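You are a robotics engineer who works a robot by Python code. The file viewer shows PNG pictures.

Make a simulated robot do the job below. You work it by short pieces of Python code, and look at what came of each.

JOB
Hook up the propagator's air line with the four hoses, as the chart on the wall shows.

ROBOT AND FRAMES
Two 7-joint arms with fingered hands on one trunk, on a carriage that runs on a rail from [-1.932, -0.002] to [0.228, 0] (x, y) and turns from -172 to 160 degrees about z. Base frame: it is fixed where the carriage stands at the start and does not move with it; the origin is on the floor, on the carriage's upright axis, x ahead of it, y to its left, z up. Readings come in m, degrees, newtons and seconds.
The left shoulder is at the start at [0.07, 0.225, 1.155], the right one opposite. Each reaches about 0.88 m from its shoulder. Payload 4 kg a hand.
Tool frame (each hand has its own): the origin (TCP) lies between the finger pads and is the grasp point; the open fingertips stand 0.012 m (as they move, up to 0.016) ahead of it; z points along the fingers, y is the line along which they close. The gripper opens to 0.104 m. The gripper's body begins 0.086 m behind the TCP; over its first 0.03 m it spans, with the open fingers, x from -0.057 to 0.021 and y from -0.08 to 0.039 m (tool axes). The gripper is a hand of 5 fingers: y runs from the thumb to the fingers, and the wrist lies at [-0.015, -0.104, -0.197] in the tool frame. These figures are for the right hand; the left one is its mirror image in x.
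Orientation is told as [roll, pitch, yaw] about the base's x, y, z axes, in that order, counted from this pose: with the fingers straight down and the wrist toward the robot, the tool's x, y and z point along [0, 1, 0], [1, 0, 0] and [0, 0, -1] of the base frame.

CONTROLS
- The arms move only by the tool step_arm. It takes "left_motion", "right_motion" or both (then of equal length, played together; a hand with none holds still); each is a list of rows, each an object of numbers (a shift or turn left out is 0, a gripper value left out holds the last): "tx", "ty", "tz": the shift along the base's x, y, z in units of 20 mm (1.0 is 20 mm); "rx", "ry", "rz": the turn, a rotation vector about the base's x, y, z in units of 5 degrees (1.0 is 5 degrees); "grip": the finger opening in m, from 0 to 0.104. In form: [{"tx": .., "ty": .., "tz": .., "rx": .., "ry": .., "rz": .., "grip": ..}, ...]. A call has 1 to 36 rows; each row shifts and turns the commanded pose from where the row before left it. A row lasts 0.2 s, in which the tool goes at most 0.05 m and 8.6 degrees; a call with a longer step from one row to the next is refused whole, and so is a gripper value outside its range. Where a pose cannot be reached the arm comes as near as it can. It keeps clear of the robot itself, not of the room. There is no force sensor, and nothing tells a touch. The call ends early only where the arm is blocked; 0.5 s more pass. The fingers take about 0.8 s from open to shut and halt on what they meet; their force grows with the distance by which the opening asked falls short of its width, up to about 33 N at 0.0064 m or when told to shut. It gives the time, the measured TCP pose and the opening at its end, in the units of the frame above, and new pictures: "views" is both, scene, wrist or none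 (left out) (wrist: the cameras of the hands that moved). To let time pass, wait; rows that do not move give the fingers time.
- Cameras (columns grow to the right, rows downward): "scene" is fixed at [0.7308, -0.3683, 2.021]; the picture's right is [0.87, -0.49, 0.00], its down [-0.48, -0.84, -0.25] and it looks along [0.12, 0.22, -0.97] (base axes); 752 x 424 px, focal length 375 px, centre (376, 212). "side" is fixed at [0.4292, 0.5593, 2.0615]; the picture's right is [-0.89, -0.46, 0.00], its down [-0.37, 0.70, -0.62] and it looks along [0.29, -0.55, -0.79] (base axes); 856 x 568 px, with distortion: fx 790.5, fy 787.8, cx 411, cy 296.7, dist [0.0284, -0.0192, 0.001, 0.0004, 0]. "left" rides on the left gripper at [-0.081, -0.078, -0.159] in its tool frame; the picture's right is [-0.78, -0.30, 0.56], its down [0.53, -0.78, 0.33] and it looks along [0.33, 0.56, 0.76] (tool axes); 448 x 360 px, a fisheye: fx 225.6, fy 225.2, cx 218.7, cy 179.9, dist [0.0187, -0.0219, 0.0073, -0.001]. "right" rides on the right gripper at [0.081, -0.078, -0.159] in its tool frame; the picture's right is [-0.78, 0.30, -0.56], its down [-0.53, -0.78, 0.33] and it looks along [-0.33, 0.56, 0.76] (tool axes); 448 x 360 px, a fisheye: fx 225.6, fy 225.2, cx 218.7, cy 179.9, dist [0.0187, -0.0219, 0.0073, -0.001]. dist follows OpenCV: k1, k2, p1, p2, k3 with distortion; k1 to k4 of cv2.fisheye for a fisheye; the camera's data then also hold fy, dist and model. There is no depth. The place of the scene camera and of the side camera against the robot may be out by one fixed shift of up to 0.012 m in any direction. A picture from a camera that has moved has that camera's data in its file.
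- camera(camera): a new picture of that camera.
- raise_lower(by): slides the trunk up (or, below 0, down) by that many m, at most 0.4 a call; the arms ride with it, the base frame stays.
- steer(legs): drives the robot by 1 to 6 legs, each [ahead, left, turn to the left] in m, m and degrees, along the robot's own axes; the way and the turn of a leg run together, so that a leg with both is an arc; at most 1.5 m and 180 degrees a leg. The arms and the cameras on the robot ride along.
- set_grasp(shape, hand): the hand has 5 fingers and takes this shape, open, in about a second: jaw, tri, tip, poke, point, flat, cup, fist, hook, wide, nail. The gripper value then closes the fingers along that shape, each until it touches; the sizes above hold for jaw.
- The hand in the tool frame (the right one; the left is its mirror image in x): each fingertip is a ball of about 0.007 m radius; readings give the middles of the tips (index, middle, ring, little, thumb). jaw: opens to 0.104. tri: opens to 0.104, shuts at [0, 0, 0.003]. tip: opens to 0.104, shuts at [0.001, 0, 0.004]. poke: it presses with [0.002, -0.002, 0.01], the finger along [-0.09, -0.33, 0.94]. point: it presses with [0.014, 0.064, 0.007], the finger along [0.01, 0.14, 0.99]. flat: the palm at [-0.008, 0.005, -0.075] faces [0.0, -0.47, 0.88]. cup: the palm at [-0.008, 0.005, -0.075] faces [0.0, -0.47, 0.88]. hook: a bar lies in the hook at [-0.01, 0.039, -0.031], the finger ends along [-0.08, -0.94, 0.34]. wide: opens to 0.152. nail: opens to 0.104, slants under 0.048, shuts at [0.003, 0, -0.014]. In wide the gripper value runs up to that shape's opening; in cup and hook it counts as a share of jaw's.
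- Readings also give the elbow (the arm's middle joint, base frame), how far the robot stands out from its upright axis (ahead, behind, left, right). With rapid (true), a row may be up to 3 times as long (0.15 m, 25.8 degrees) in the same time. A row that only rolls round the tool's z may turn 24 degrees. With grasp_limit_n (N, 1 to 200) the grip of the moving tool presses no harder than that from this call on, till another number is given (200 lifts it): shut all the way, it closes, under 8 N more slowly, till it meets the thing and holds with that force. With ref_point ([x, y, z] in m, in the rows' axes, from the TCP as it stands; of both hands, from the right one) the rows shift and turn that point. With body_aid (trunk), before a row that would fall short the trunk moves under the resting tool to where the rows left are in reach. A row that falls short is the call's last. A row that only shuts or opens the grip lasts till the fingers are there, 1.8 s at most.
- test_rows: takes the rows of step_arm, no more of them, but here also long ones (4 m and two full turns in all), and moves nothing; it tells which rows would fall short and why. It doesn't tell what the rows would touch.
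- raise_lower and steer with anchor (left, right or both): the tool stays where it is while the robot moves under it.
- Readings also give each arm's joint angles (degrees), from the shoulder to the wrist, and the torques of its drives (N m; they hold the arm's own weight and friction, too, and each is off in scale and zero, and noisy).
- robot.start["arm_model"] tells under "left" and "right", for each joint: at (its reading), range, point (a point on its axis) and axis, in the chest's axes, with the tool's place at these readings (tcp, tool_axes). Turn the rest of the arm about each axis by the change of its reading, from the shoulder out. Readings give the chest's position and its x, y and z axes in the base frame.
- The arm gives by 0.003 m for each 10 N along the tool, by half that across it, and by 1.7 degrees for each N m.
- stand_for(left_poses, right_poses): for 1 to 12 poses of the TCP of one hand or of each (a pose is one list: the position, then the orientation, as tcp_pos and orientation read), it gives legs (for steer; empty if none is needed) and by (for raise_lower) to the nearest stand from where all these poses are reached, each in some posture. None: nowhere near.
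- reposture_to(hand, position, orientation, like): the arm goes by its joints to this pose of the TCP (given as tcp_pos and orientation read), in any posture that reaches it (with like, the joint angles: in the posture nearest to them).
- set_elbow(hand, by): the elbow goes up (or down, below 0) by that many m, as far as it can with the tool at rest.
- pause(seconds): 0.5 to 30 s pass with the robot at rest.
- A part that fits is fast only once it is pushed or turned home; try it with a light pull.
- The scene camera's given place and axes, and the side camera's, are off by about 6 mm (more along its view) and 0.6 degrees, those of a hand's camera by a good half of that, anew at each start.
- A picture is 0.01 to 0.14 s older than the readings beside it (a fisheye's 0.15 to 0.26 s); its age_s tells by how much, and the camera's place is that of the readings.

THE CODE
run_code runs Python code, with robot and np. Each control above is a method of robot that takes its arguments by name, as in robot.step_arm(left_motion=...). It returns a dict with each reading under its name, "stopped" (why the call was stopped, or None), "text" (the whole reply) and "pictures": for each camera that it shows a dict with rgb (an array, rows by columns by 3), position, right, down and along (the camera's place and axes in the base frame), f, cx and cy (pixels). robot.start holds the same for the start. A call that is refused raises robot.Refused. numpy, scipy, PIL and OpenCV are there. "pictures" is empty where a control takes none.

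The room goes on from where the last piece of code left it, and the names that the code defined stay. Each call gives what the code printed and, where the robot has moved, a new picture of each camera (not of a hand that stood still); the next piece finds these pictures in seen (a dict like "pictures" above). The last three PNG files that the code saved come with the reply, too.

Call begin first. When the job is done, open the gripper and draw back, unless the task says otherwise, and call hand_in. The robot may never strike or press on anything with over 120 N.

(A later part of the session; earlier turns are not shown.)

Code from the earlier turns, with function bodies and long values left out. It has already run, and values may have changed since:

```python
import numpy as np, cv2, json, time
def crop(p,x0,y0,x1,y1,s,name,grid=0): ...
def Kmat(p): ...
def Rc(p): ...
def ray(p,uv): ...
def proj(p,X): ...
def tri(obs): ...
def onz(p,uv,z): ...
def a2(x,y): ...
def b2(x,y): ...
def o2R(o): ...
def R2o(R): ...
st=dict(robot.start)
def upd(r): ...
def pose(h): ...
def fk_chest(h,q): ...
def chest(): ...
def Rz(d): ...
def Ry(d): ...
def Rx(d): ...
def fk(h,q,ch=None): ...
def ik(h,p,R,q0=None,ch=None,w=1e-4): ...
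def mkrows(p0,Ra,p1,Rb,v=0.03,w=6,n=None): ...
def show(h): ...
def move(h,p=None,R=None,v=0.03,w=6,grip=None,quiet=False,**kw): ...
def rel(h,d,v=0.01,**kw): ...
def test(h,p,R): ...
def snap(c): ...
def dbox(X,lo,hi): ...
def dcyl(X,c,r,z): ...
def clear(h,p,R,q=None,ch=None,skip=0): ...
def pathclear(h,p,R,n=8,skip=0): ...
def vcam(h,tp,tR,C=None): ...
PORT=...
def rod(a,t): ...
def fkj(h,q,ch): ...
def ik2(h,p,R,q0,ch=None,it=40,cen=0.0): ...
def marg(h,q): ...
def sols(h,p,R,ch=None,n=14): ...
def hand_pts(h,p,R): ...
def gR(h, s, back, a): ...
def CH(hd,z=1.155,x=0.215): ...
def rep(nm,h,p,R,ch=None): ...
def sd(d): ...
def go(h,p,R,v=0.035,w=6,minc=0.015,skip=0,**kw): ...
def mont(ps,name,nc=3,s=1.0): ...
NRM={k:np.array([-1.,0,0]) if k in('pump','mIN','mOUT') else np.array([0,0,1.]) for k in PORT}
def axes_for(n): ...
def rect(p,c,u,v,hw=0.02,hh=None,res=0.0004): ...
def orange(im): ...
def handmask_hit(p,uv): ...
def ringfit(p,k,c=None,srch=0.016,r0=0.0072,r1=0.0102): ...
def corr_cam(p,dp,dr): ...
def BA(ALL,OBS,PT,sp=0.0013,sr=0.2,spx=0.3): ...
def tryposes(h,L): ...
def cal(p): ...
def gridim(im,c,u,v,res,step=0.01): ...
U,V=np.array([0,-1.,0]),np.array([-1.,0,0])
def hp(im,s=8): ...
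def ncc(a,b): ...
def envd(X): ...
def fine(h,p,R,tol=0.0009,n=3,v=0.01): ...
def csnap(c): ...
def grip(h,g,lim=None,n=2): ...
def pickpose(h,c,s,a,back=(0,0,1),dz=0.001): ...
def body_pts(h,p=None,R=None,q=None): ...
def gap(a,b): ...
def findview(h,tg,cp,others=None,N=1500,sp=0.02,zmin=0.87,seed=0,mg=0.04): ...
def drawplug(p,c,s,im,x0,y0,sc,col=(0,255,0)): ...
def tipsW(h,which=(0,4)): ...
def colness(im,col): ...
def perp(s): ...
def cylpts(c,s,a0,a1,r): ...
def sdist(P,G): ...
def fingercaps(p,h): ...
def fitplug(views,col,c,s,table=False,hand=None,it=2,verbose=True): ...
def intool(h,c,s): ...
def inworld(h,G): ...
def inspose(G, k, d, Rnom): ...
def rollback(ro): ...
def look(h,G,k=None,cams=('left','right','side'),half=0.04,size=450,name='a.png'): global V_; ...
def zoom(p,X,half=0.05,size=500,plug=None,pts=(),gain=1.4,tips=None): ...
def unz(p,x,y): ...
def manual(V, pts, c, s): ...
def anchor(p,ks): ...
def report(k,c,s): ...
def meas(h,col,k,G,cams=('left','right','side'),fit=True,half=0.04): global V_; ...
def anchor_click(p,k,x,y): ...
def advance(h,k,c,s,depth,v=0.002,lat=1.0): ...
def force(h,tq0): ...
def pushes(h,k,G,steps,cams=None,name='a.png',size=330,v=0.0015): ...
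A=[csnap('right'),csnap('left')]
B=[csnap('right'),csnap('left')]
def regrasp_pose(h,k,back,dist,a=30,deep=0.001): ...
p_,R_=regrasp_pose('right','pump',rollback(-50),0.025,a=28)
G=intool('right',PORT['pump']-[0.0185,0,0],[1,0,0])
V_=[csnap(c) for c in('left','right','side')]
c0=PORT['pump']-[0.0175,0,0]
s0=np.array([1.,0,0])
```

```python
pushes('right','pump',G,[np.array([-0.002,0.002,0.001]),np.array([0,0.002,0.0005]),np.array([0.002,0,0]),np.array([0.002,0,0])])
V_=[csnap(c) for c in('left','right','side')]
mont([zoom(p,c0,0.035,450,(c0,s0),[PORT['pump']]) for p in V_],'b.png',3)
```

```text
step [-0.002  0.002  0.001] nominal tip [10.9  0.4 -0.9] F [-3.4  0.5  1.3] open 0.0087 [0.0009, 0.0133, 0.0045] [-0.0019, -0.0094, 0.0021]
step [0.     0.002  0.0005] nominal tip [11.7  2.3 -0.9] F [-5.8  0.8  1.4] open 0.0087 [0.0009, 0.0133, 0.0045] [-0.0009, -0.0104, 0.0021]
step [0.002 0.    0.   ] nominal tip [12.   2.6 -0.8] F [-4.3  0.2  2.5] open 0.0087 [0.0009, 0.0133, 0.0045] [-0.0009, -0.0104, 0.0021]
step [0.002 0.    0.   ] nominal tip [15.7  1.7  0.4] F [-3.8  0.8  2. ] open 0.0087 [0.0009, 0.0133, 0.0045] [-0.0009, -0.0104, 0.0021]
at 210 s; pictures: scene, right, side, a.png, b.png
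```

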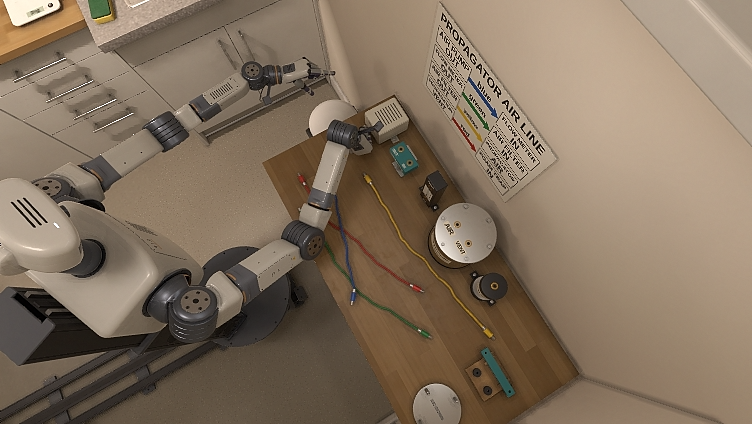

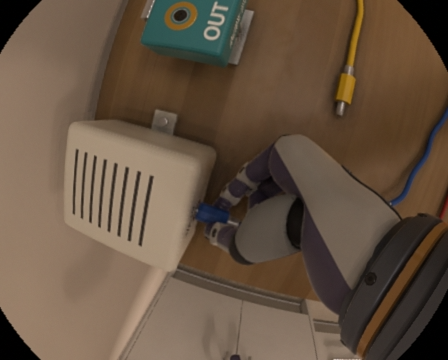

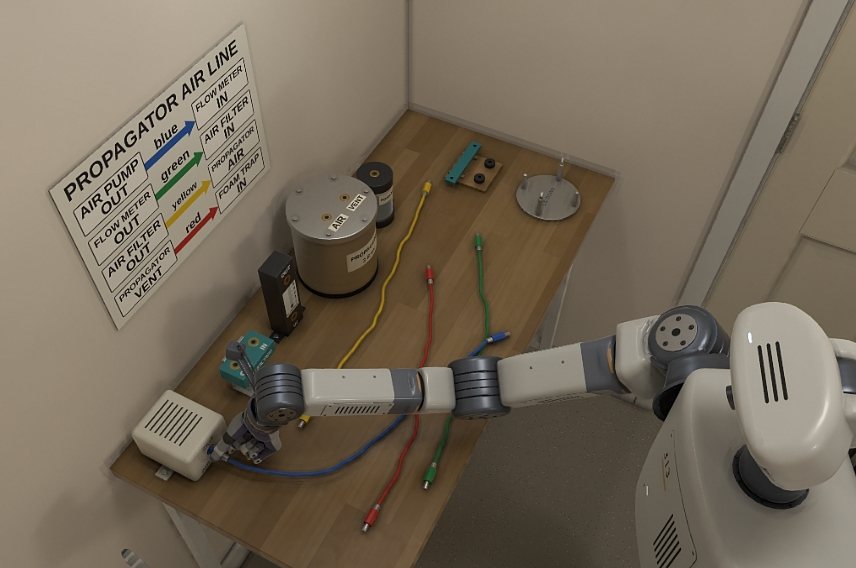

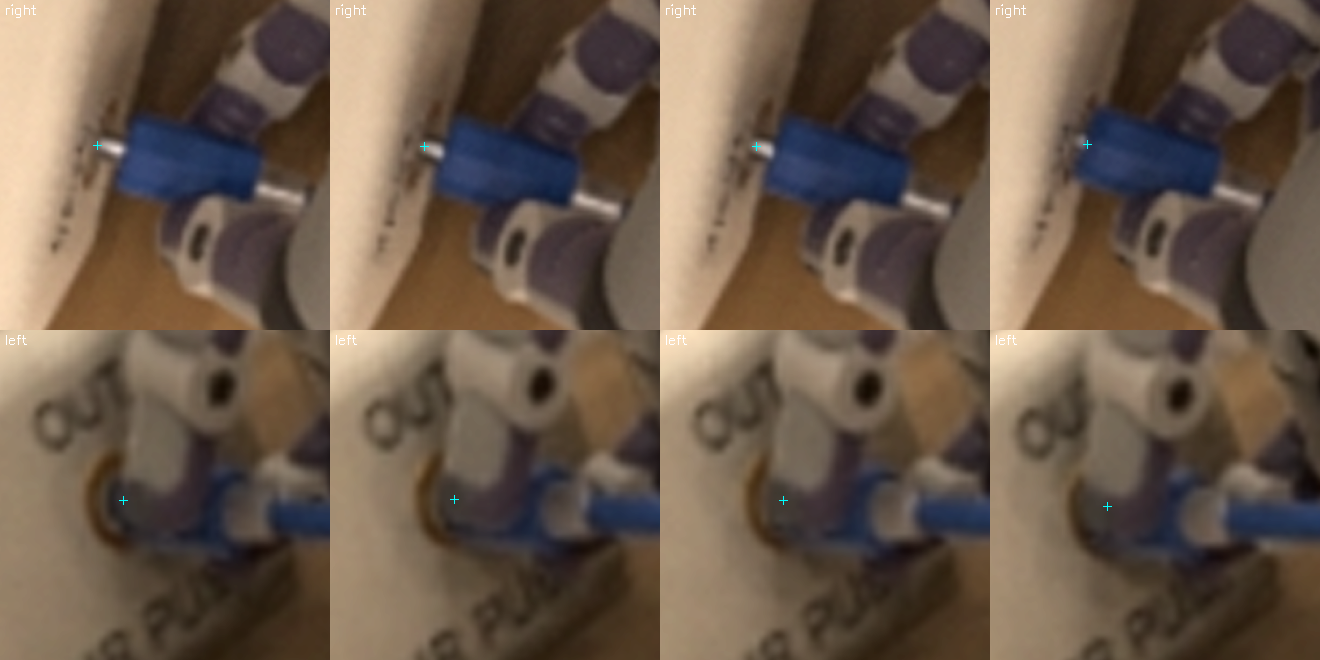

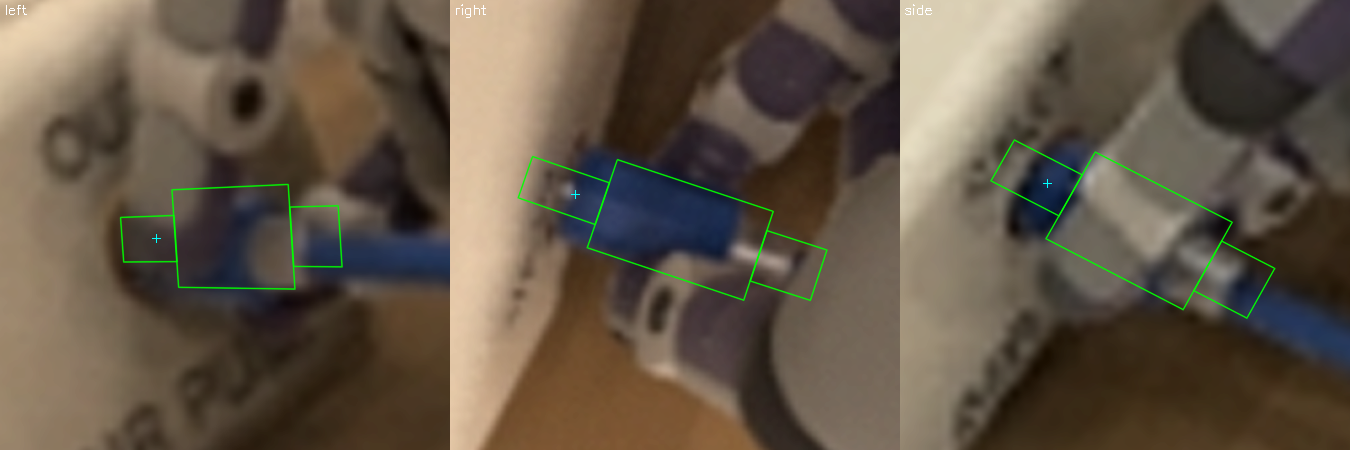

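```python
pushes('right','pump',G,[0.002,-0.004,-0.004,-0.003])
```

```text
step 0.002 nominal tip [16.   1.7  0.4] F [ 3.4  0.4 -1.3] open 0.0088 [0.0009, 0.0133, 0.0045] [-0.0009, -0.0104, 0.0021]
step -0.004 nominal tip [15.8  1.3  0.5] F [-5.1 -0.8 -1. ] open 0.0088 [-0.0002, 0.0128, 0.0033] [-0.0007, -0.0085, 0.0016]
step -0.004 nominal tip [14.5  2.1  0.1] F [-13.   -2.   -0.3] open 0.0088 [0.0002, 0.0133, 0.0043] [-0.0006, -0.0101, 0.0019]
step -0.003 nominal tip [13.5  2.4  0.5] F [-18.3  -2.4  -0.4] open 0.0087 [0.0002, 0.0133, 0.0043] [0.0, -0.0099, 0.0018]
at 213 s; pictures: scene, side, a.png
```

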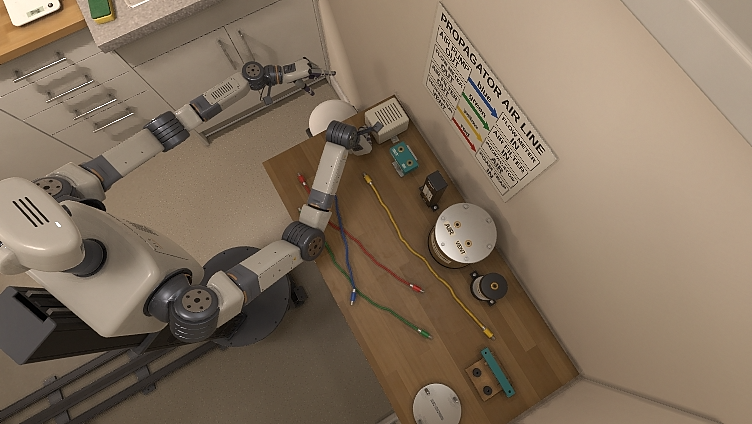

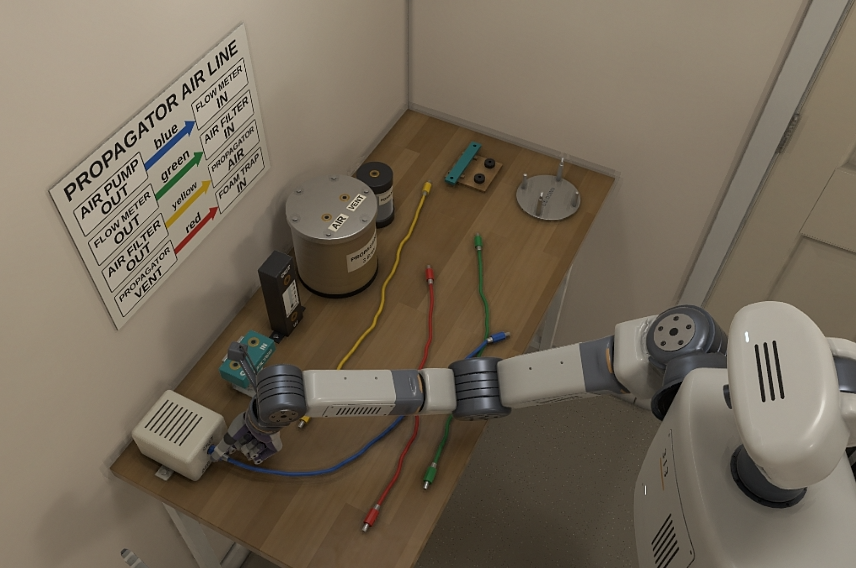

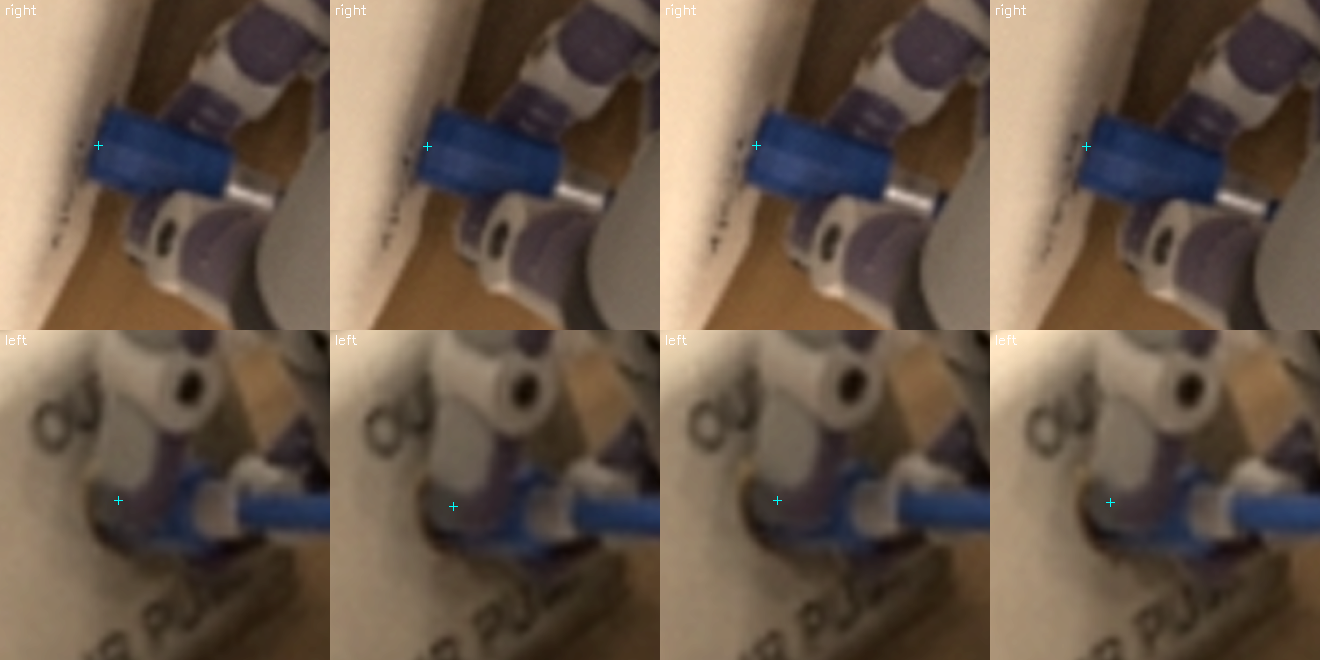

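```python
rel('right',[0.008,0,0],v=0.002); rel('right',[-0.005,0,0],v=0.002)
grip('right',0.034,lim=12)
rel('right',np.array(rollback(-50))*0.04+[-0.008,0,0],v=0.01)
go('right',[0.9,0.02,1.0],gR('right',[1,0.6,0],[0.2,-0.5,1],30),v=0.025)
V_=[csnap(c) for c in('left','right','side')]
c0=PORT['pump']-[0.013,0,0]
mont([zoom(p,c0,0.035,450,(c0,s0),[PORT['pump']]) for p in V_]+[zoom(p,c0,0.035,450) for p in V_],'a.png',3)
```

```text
right opening 0.0358 tips [0.0007, 0.0247, 0.0043] [-0.0087, -0.0042, -0.0481] [0.0001, -0.0255, 0.0028]
right [0.9006 0.0199 0.9992] [29.9, 27.7, -58.8] open 0.0358 q [52.2, 35.3, -27.1, 101.7, 35.5, -113.0, 125.5] elb [0.6707, -0.2417, 1.0004] chest [0.2157, 0.0002, 1.1584]
   err mm [ 0.6 -0.1 -0.8] deg [-0.3  -0.08  0.28]
at 220 s; pictures: scene, right, side, a.png
```

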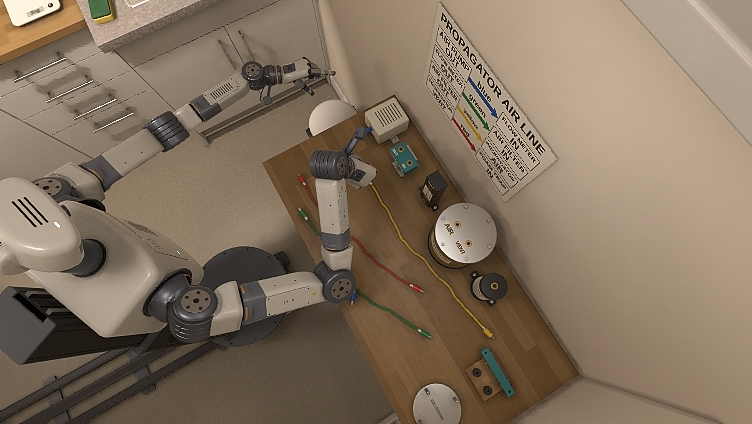

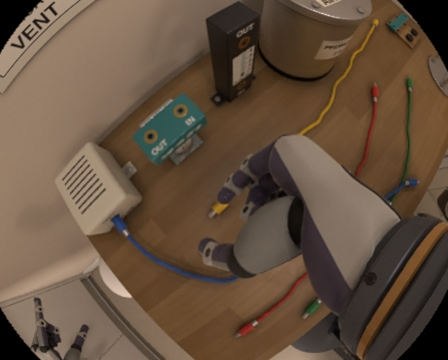

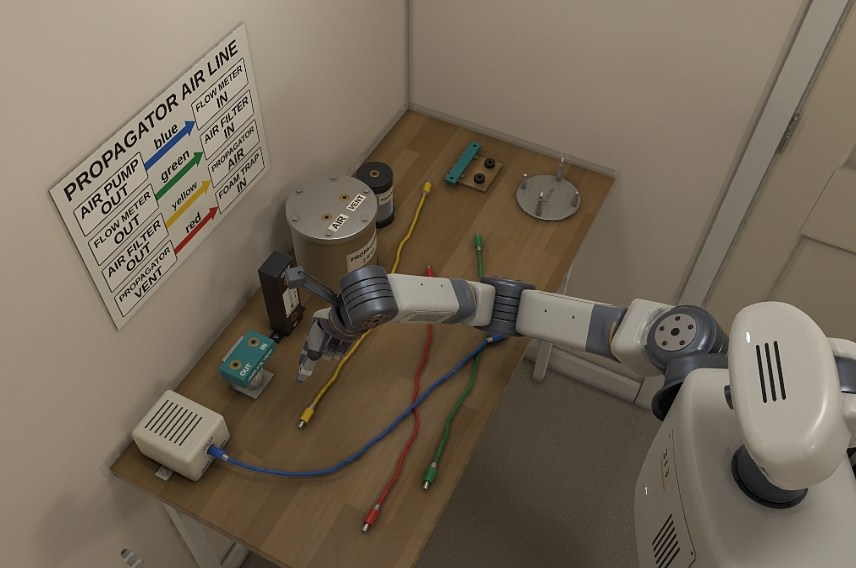

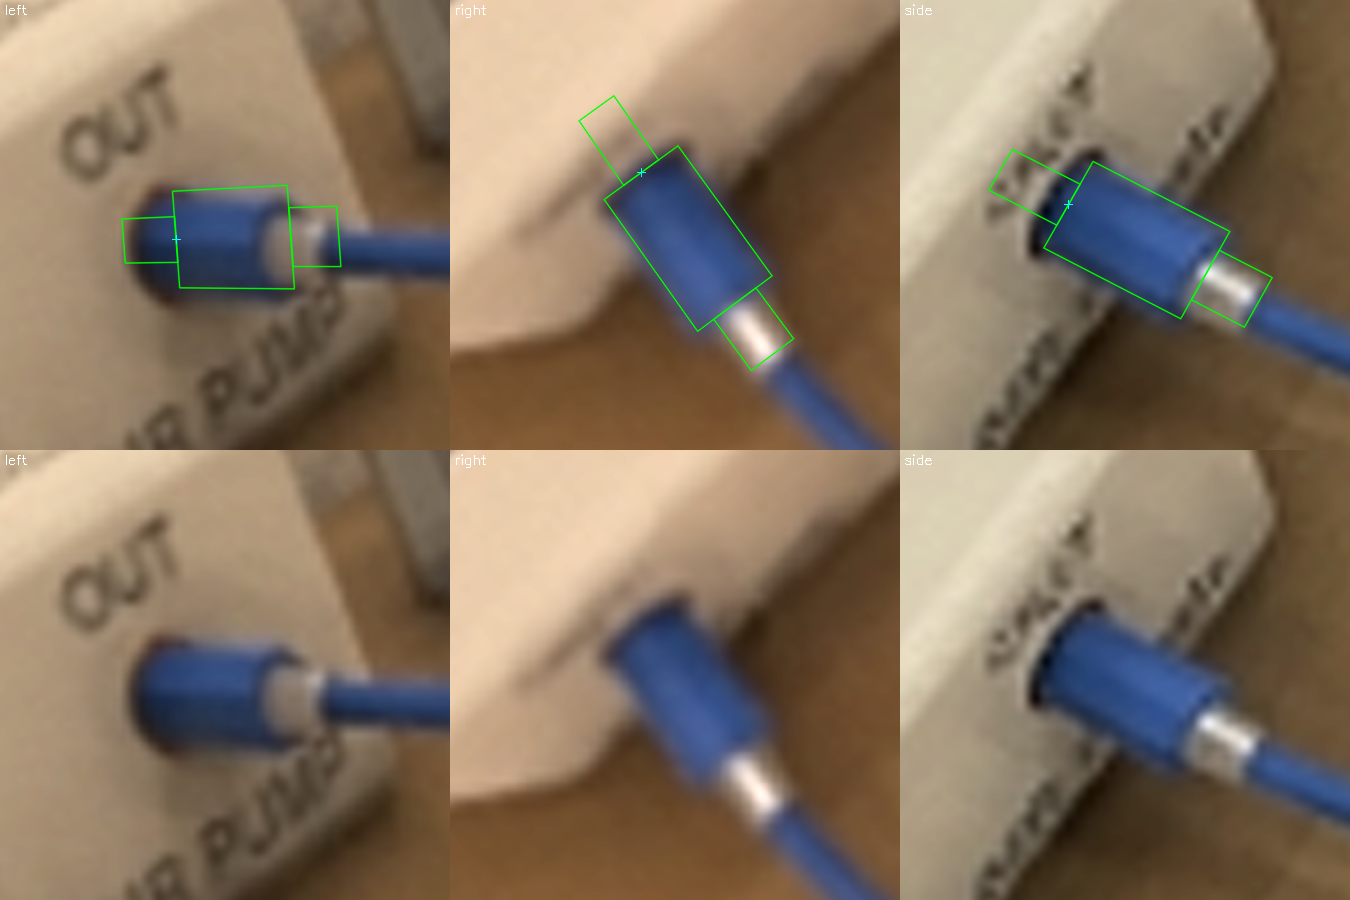

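```python
def heading(): C=chest()[1]; return float(np.degrees(np.arctan2(C[1,0],C[0,0])))
def parkpose(h,x=0.5,y=0.33,z=1.12,yaw=10):
    c,_=chest(); A=Rz(heading()); m=1 if h=='left' else -1
    return np.array([c[0],c[1],0])+A@[x,m*y,z],A@o2R([0,-20,-m*yaw])
def turn(hd):
    r=upd(robot.steer(legs=[[0,0,hd-heading()]])); print('heading',heading(),st['robot x, y, heading'],st['stands out'])
go('right',*parkpose('right',0.52,0.12),v=0.04)
go('left',*parkpose('left',0.52,0.25),v=0.04)
FS=csnap('scene'),csnap('side')
c=onz(FS[0],(353,296),0.83); s=onz(FS[0],(353,304),0.83)-c; s/=np.linalg.norm(s)
c,s=fitplug(FS,'blue',c,s,table=True,it=3)
mont([zoom(p,c,0.08,500,(c,s)) for p in FS],'a.png',2)
cb,sb=c,s
for hd in(-20,-30,-40):
    ch=CH(hd); print(hd); rep('pick','left',c,gR('left',s,[0,0,1],30),ch)
    for ro in(45,60): rep('mIN%d'%ro,'left',PORT['mIN']-[0.015,0,0],gR('left',[1,0,0],rollback(ro),30),ch)
```

```text
right [0.737  0.1171 1.1207] [0.0, -20.0, 35.1] open 0.0358 q [79.2, 42.5, -53.7, 129.5, 47.5, -95.2, 60.8] elb [0.7024, -0.2606, 1.1215] chest [0.2158, 0.0001, 1.1579]
   err mm [-0.1  3.2  0.7] deg [-0.    0.   -0.19]
left [0.5781 0.4516 1.1208] [0.1, -20.2, 15.4] open 0.104 q [75.4, 70.4, -49.8, 129.7, 61.2, -73.9, 47.5] elb [0.1642, 0.5738, 1.1375] chest [0.2159, 0.0014, 1.1606]
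   err mm [-1.1  3.3  0.8] deg [ 0.14 -0.17  0.15]
plug blue [ 0.6863 -0.2978  0.83  ] [-0.2697 -0.9629  0.    ] tip [ 0.6794 -0.3224  0.83  ]
-20
pick left [-30.  -0. -16.] (0.016, 'table', 2) {1: (12, [75, 14, -101, 97, -152, 57, -60]), -1: (30, [42, 10, -62, 97, 14, -70, 83])}
mIN45 left [-30.  45.  90.] (0.014, 'meter', 2) {1: (30, [80, 11, -92, 38, -109, 62, -17]), -1: (24, [64, 2, -32, 38, 18, -76, 147])}
mIN60 left [-30.  60.  90.] (0.006, 'table', 3) {1: (30, [76, 19, -84, 47, -107, 52, -15]), -1: (25, [57, 7, -26, 47, 27, -70, 147])}
-30
pick left [-30.  -0. -16.] (0.016, 'table', 2) {-1: (30, [42, 23, -62, 106, 15, -72, 93]), 1: (9, [74, 27, -100, 106, -155, 62, -56])}
mIN45 left [-30.  45.  90.] (0.014, 'meter', 2) {1: (30, [82, 31, -96, 57, -109, 62, -6]), -1: (21, [51, -1, 10, 57, -15, -85, 130])}
mIN60 left [-30.  60.  90.] (0.006, 'table', 3) {1: (30, [80, 38, -95, 63, -104, 48, -4]), -1: (23, [47, 0, 15, 63, -1, -81, 129])}
-40
pick left [-30.  -0. -16.] (0.016, 'table', 2) {-1: (29, [34, 33, -54, 115, 13, -75, 95]), 1: (6, [76, 40, -103, 115, -158, 64, -48])}
mIN45 left [-30.  45.  90.] (0.014, 'meter', 2) {1: (30, [79, 49, -91, 70, -114, 65, -1]), -1: (24, [45, 4, 19, 70, -14, -91, 126])}
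mIN60 left [-30.  60.  90.] (0.006, 'table', 3) {1: (30, [70, 55, -81, 75, -112, 52, -1]), -1: (28, [40, 8, 21, 75, 2, -87, 129])}
at 227 s; pictures: scene, right, left, side, a.png
```

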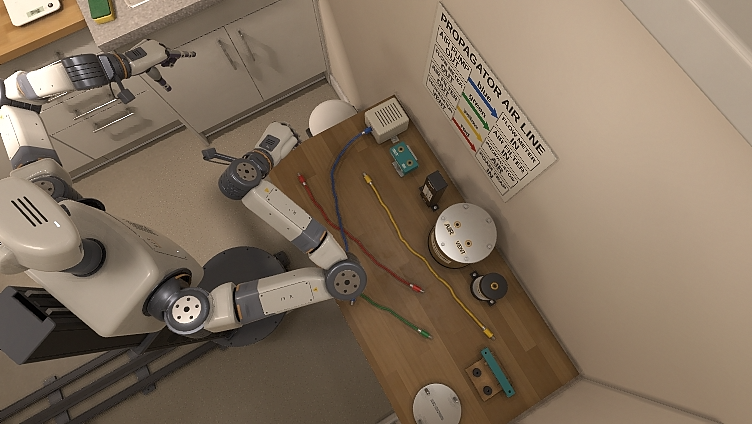

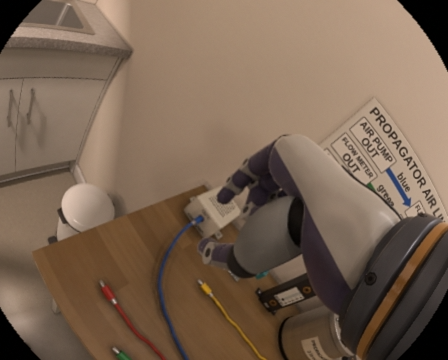

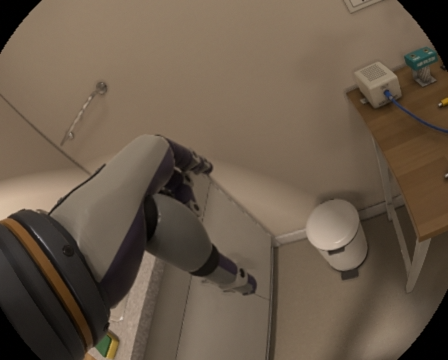

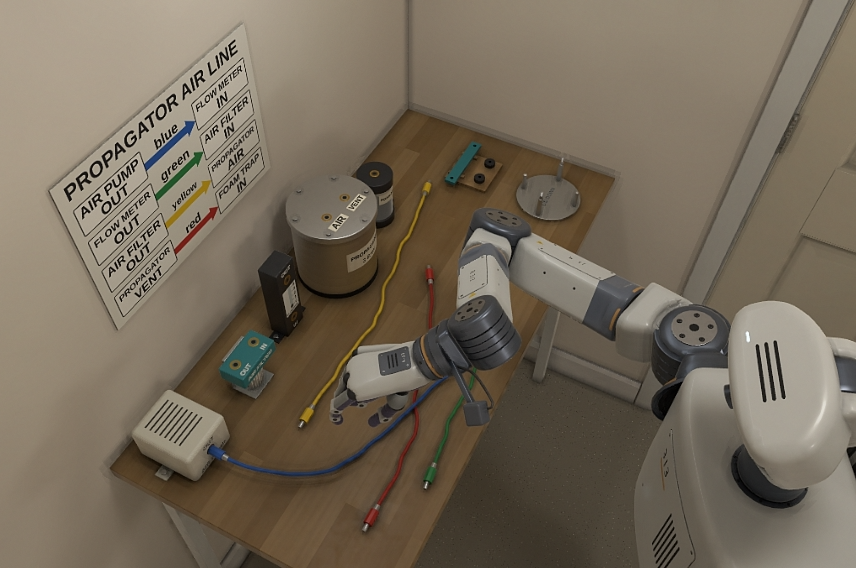

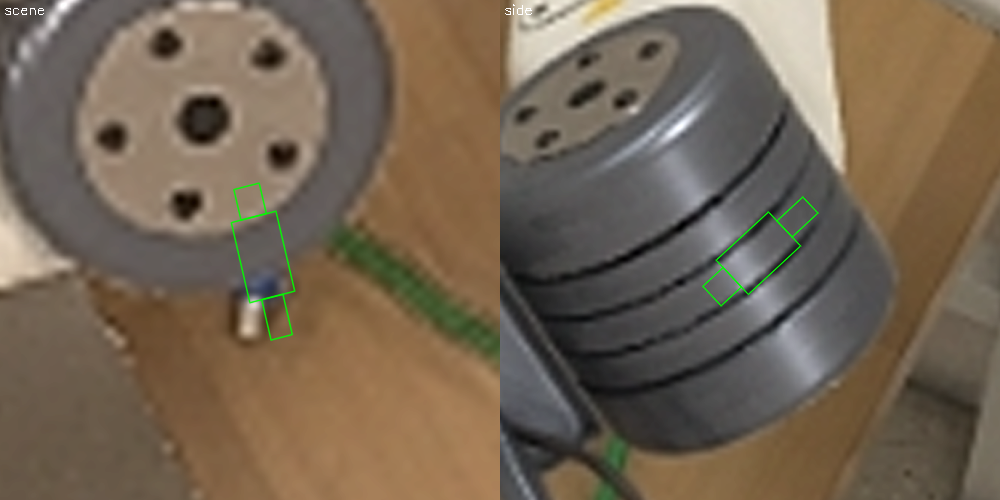

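```python
turn(-28)
go('right',[0.66,-0.55,1.08],o2R([0,-20,0]),v=0.04)
go('left',[0.72,-0.2,1.0],gR('left',[-0.35,-0.94,0],[0,0,1],25),v=0.03,grip=0.034)
V_=[csnap(c) for c in('left','right','side','scene')]
c,s=fitplug(V_,'blue',[0.682,-0.297,0.83],[-0.4,-0.9,0],it=3)
mont([zoom(p,c,0.06,450,(c,s)) for p in V_],'a.png',2)
```

```text
heading -28.599942651759534 [0.2161, -0.0003, -28.7] [0.584, 2.138, 0.616, 1.247]
right [ 0.6591 -0.5526  1.079 ] [0.2, -19.9, 0.1] open 0.0358 q [67.4, 56.9, -46.3, 95.8, 76.4, -58.2, 3.3] elb [0.2041, -0.5625, 1.0976] chest [0.2156, 0.0012, 1.1606]
   err mm [-0.9 -2.6 -1. ] deg [0.19 0.1  0.17]
left [ 0.7196 -0.1991  0.9991] [-24.9, 0.1, -20.4] open 0.0337 q [66.4, 40.1, -59.6, 121.1, 47.6, -83.4, 86.7] elb [0.7036, 0.2267, 1.0595] chest [0.2147, 0.0011, 1.1567]
   err mm [-0.4  0.9 -0.9] deg [0.13 0.06 0.02]
plug blue [ 0.6864 -0.2973  0.8312] [-0.4489 -0.7335 -0.5104] tip [ 0.6749 -0.316   0.8182]
at 234 s; pictures: scene, right, left, side, a.png
```

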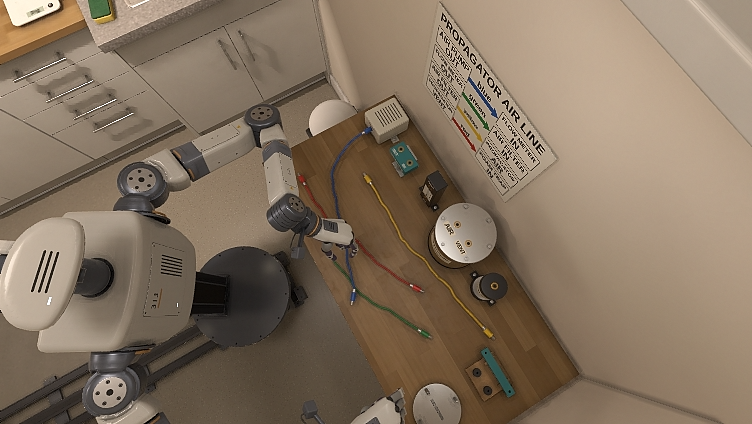

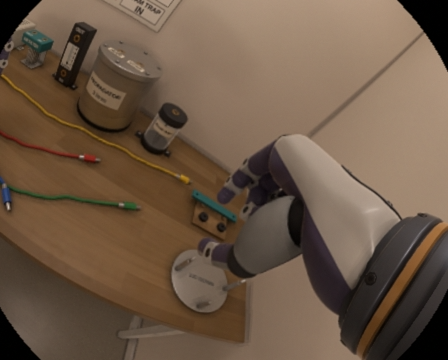

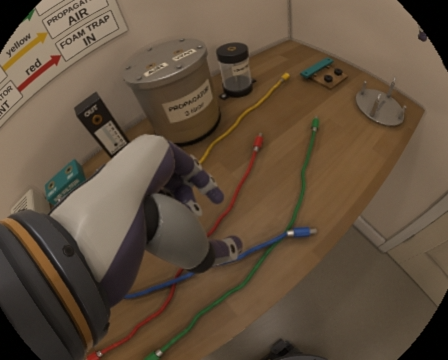

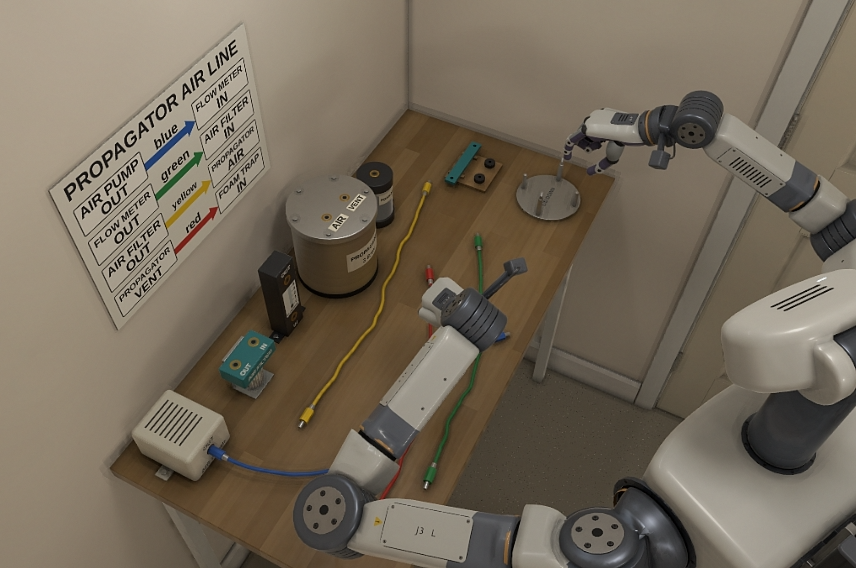

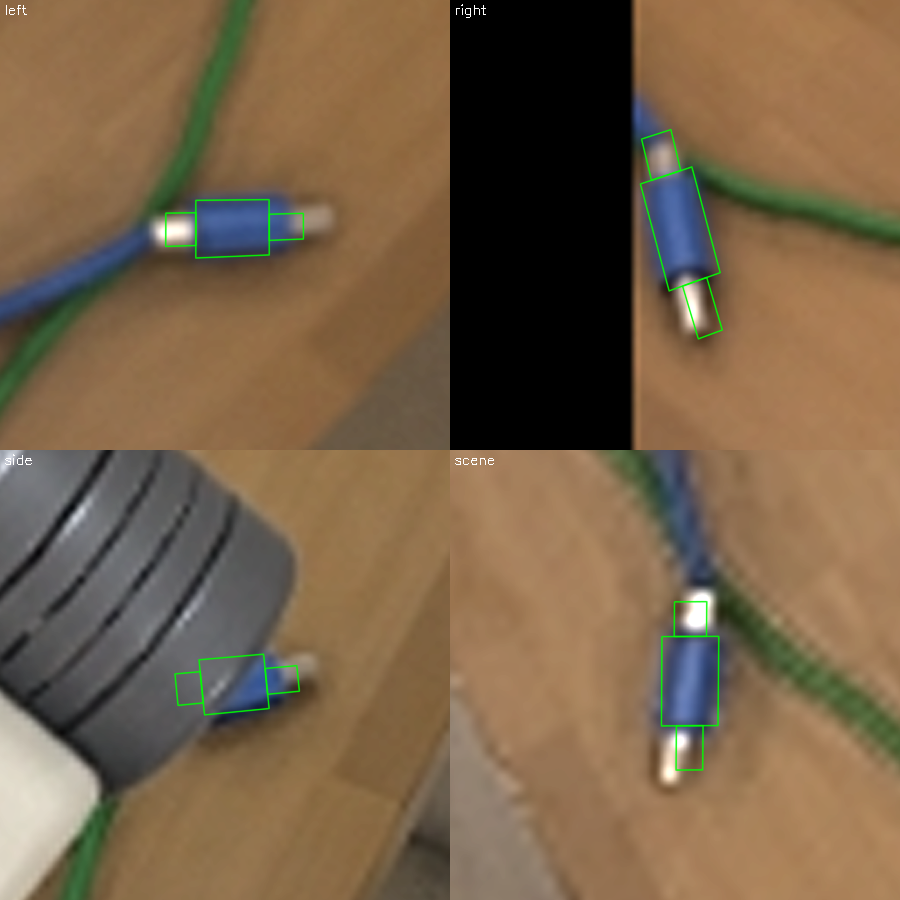

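```python
c,s=fitplug([V_[0],V_[1],V_[3]],'blue',[0.684,-0.297,0.831],[-0.55,-0.8,0],it=3)
sh=np.array([s[0],s[1],0]); sh/=np.linalg.norm(sh)
pp,Rp=pickpose('left',c-s*0.002,sh,30,dz=0)
go('left',pp+[0,0,0.06],Rp,v=0.02)
Lc=csnap('left'); c,s=fitplug([V_[0],V_[1],V_[3],Lc],'blue',c,s,it=2,hand='left')
def topview(p,c,hw=0.05,res=0.0002,marks=()):
    im=gridim(rect(p,c,U,V,hw,hw,res),c,U,V,res)
    for m,r in marks:
        d=np.array(m)-c; cv2.circle(im,(int((d@U+hw)/res),int((d@V+hw)/res)),int(r/res),(0,255,255),1)
    return im
mk=[(pp+Rp@[0,y,0.003],0.008) for y in(0.019,-0.019)]
mont([topview(V_[0],c,marks=mk),topview(Lc,c,marks=mk),zoom(Lc,c,0.05,500,(c,s))],'a.png',3)
```

```text
plug blue [ 0.6852 -0.2985  0.8323] [-0.6608 -0.7361  0.1463] tip [ 0.6684 -0.3173  0.836 ]
left [ 0.6877 -0.2967  0.8942] [-29.9, 0.0, -42.2] open 0.0341 q [57.7, 29.6, -66.7, 103.0, 48.6, -57.4, 64.7] elb [0.6891, 0.1725, 1.006] chest [0.2157, -0.0007, 1.16]
   err mm [ 0.1 -0.8 -0.4] deg [ 0.07 -0.07 -0.29]
plug blue [ 0.6849 -0.2987  0.8321] [-0.6401 -0.7449  0.1878] tip [ 0.6686 -0.3177  0.8369]
at 236 s; pictures: scene, left, side, a.png
```

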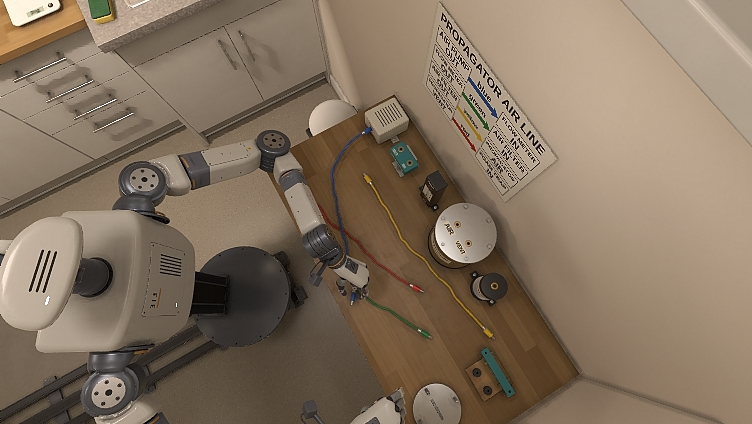

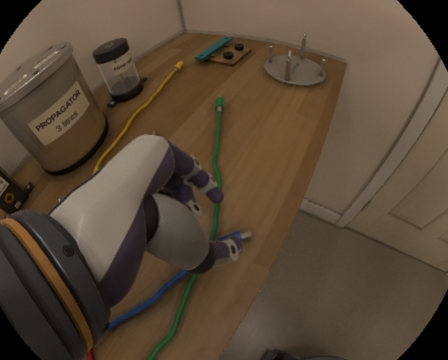

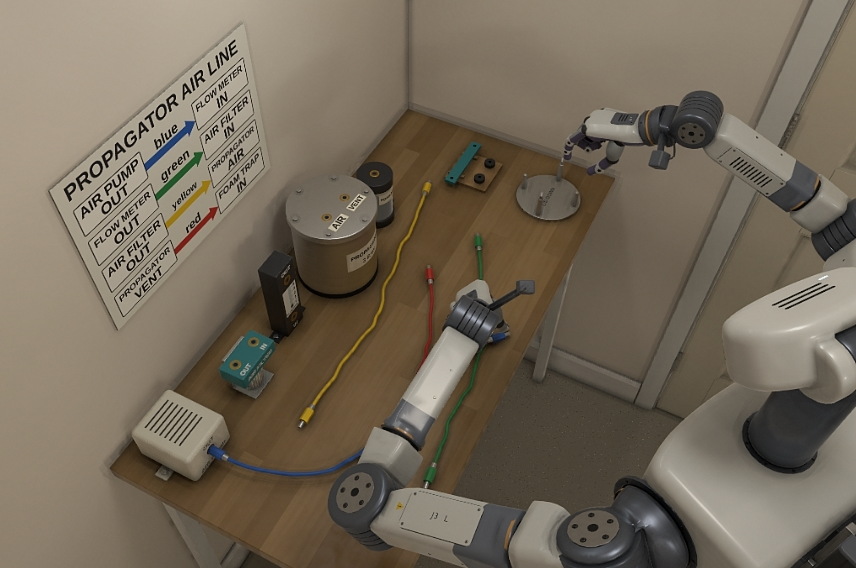

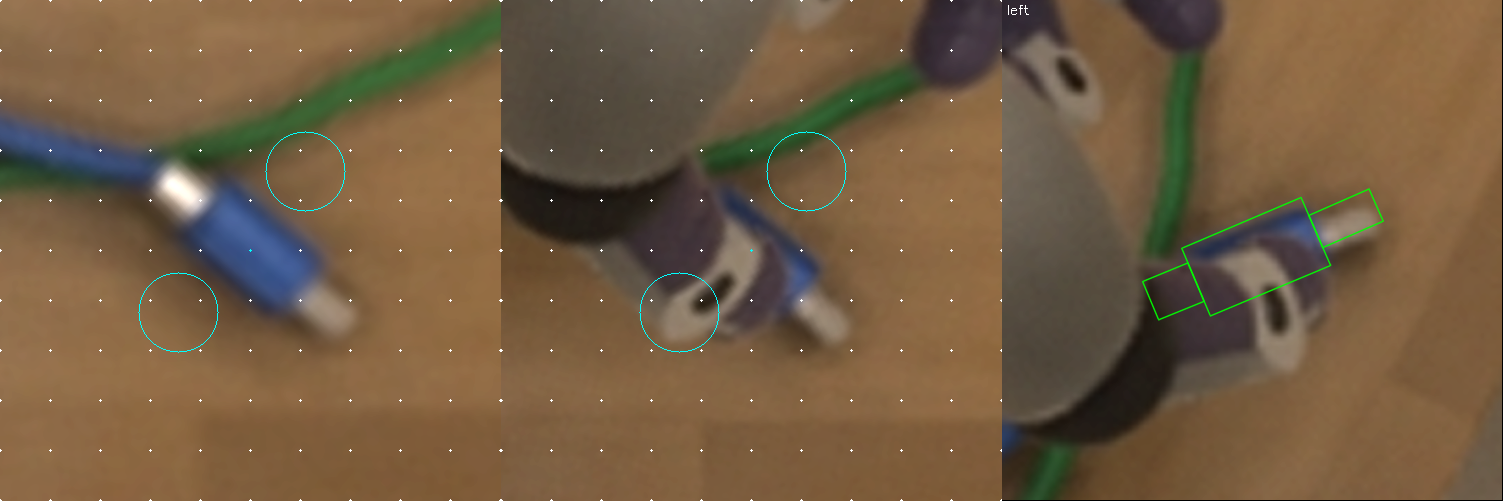

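```python
c,s=fitplug([V_[0],V_[1],V_[3]],'blue',[c[0],c[1],0.831],sh,table=True)
def pick(h,c,s,a=30,off=-0.002,op=0.026,lim=13,back=(0,0,1),dz=-0.0005):
    pp,Rp=pickpose(h,c+s*off,s,a,back=back,dz=dz)
    move(h,pp+[0,0,0.016],Rp,v=0.01,grip=op,quiet=True); fine(h,pp+[0,0,0.012],Rp,v=0.004,n=2)
    move(h,pp+[0,0,0.004],Rp,v=0.004,quiet=True); fine(h,pp,Rp,v=0.003,n=1,tol=0)
    if abs(pose(h)[0][2]-pp[2])>0.001: fine(h,pp,Rp,v=0.003,n=1,tol=0)
    grip(h,0.0,lim=6); grip(h,0.0,lim=lim); show(h)
    return intool(h,c,s)
G=pick('left',c,s,op=0.024)
rel('left',[0,0,0.03],v=0.008); print(st['left_opening'],st['left_fingertips'])
c,s=look('left',G,cams=('left','right','side'))
```

```text
plug blue [ 0.6856 -0.2984  0.831 ] [-0.6513 -0.7588  0.    ] tip [ 0.669  -0.3178  0.831 ]
fine left [ 0.6875 -0.2954  0.8443] err [-0.4  0.4 -0.8] [-0.3  0.1  0. ] q [52.9, 29.4, -68.7, 100.5, 42.9, -52.2, 66.4]
fine left [ 0.6886 -0.2966  0.8325] err [ 0.7 -0.8 -0.6] [ 0.2 -0.1 -0.4] q [52.3, 29.0, -69.2, 99.3, 42.5, -51.3, 65.4]
left opening 0.0108 tips [-0.0009, 0.0118, 0.0039] [0.0078, -0.0026, -0.0551] [0.0009, -0.0137, 0.0033]
left opening 0.0088 tips [-0.0009, 0.0118, 0.0039] [0.0078, -0.0025, -0.0576] [0.0002, -0.0129, 0.003]
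left [ 0.6886 -0.2968  0.8326] [-29.8, 0.0, -41.0] open 0.0088 q [52.3, 29.0, -69.2, 99.3, 42.5, -51.3, 65.4] elb [0.6729, 0.1761, 0.9785] chest [0.2156, -0.0006, 1.1601]
0.0087 [[-0.0009, 0.0118, 0.0039], [0.0078, -0.0025, -0.0576], [0.0248, -0.0043, -0.0648], [0.0371, -0.0062, -0.0702], [0.0008, -0.0129, 0.0018]]
at 244 s; pictures: scene, left, side, a.png
```

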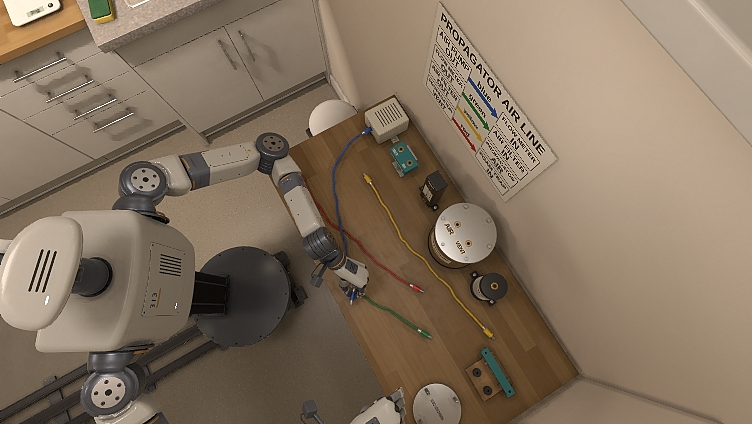

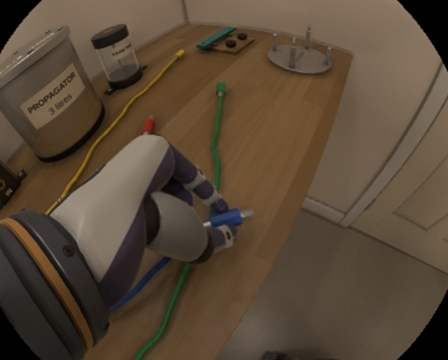

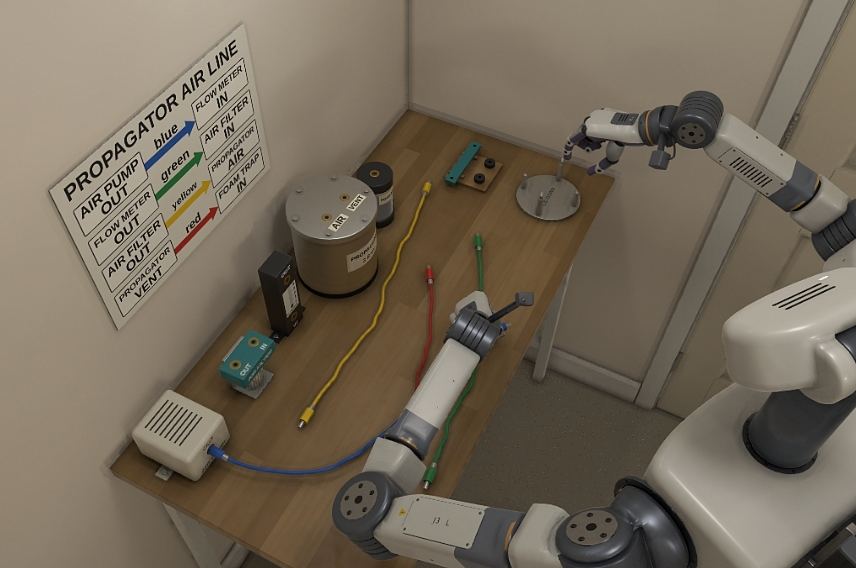

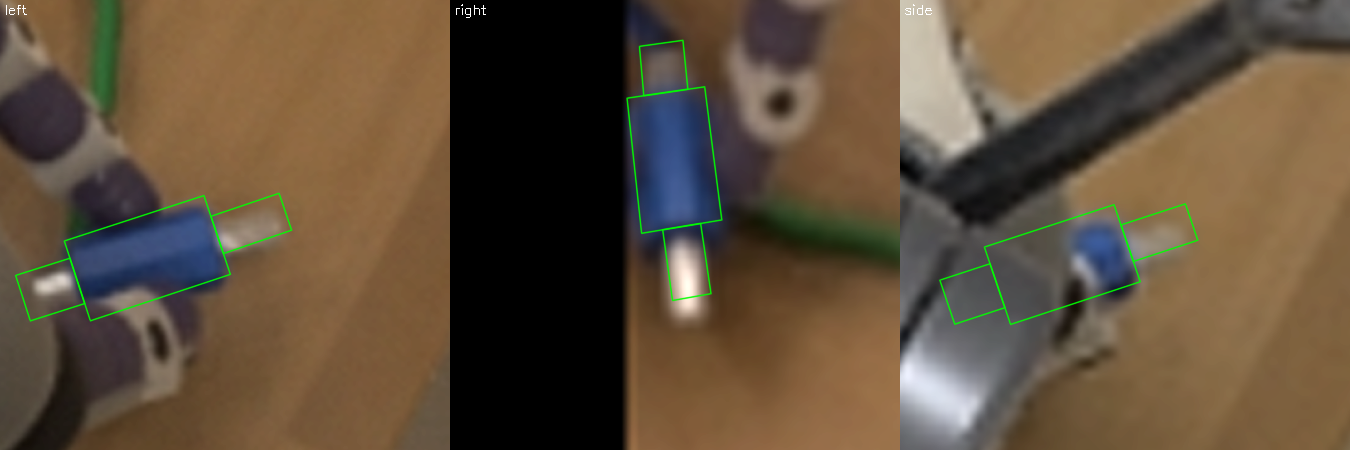

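```python
def dirz(d): return np.array([np.cos(np.radians(d)),np.sin(np.radians(d)),0])
def hR(h,yaw,roll,a=30):
    return gR(h,dirz(yaw),Rz(yaw)@rollback(roll),a)
go('left',[0.73,-0.29,0.885],hR('left',-100,5),v=0.012,w=4)
go('left',[0.82,-0.25,0.885],hR('left',-55,20),v=0.012,w=4)
go('left',[0.91,-0.18,0.875],hR('left',-20,38),v=0.012,w=4)
r=upd(robot.set_elbow(hand='left',by=-0.03)); show('left')
Rn=hR('left',0,45)
pi_,Ri=inspose(G,'mIN',-0.013,Rn); q,e=ik2('left',pi_,Ri,st['left_joint angles']); print(pi_,q,e,clear('left',pi_,Ri,q,skip=2))
go('left',*inspose(G,'mIN',0.03,Rn),v=0.01,w=4,minc=0.008)
oth=[body_pts('left',pi_,Ri,q),body_pts('left')]
v=findview('right',PORT['mIN']-[0.025,0,0],[0.82,-0.34,0.96],others=oth,zmin=0.86,sp=0.03,N=2500)
```

```text
left [ 0.7294 -0.2932  0.8844] [-30.4, 4.8, -10.0] open 0.0087 q [53.8, 23.9, -63.1, 102.9, 27.7, -76.6, 96.4] elb [0.6712, 0.1436, 0.9771] chest [0.2151, 0.0002, 1.1602]
   err mm [-0.6 -3.2 -0.6] deg [-0.43 -0.13  0.03]
left [ 0.817  -0.2479  0.8846] [-29.7, 20.0, 35.0] open 0.0089 q [53.3, 18.9, -52.7, 91.7, 25.1, -96.7, 125.7] elb [0.6648, 0.1203, 0.9749] chest [0.214, 0.0018, 1.16]
   err mm [-3.   2.1 -0.4] deg [ 0.23  0.16 -0.1 ]
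left [ 0.9134 -0.181   0.876 ] [-29.7, 37.8, 70.4] open 0.0089 q [49.7, 20.2, -37.5, 81.4, 25.8, -95.8, 146.6] elb [0.6613, 0.136, 0.9643] chest [0.2166, 0.0007, 1.1603]
   err mm [ 3.4 -1.   1. ] deg [0.27 0.15 0.22]
left [ 0.9132 -0.1804  0.8752] [-29.8, 38.2, 70.3] open 0.0093 q [45.2, 13.4, -26.1, 81.5, 15.6, -98.7, 138.4] elb [0.6354, 0.1064, 0.9351] chest [0.2166, 0.0008, 1.1601]
[ 1.0248 -0.1411  0.857 ] [ 53.3108  11.891  -19.1836  56.491   12.0551 -84.7346 146.3731] 1.1503502356415465e-05 (0.015, 'meter', 2)
left [ 0.9802 -0.1402  0.8572] [-30.5, 44.9, 89.0] open 0.0089 q [46.0, 12.7, -19.2, 71.2, 11.0, -91.8, 149.7] elb [0.6383, 0.1034, 0.9428] chest [0.2165, 0.0007, 1.1601]
   err mm [-1.6  0.9  0.2] deg [ 0.1  -0.24 -0.25]
view right [ 0.9232 -0.3817  0.9279] [-11. -48.  23.] cam [ 0.7403 -0.3428  0.9621] uv [ 60. 119.] q [ 76.  18. -98.  51.  54.  15.  24.]
at 255 s; pictures: scene, left, side
```

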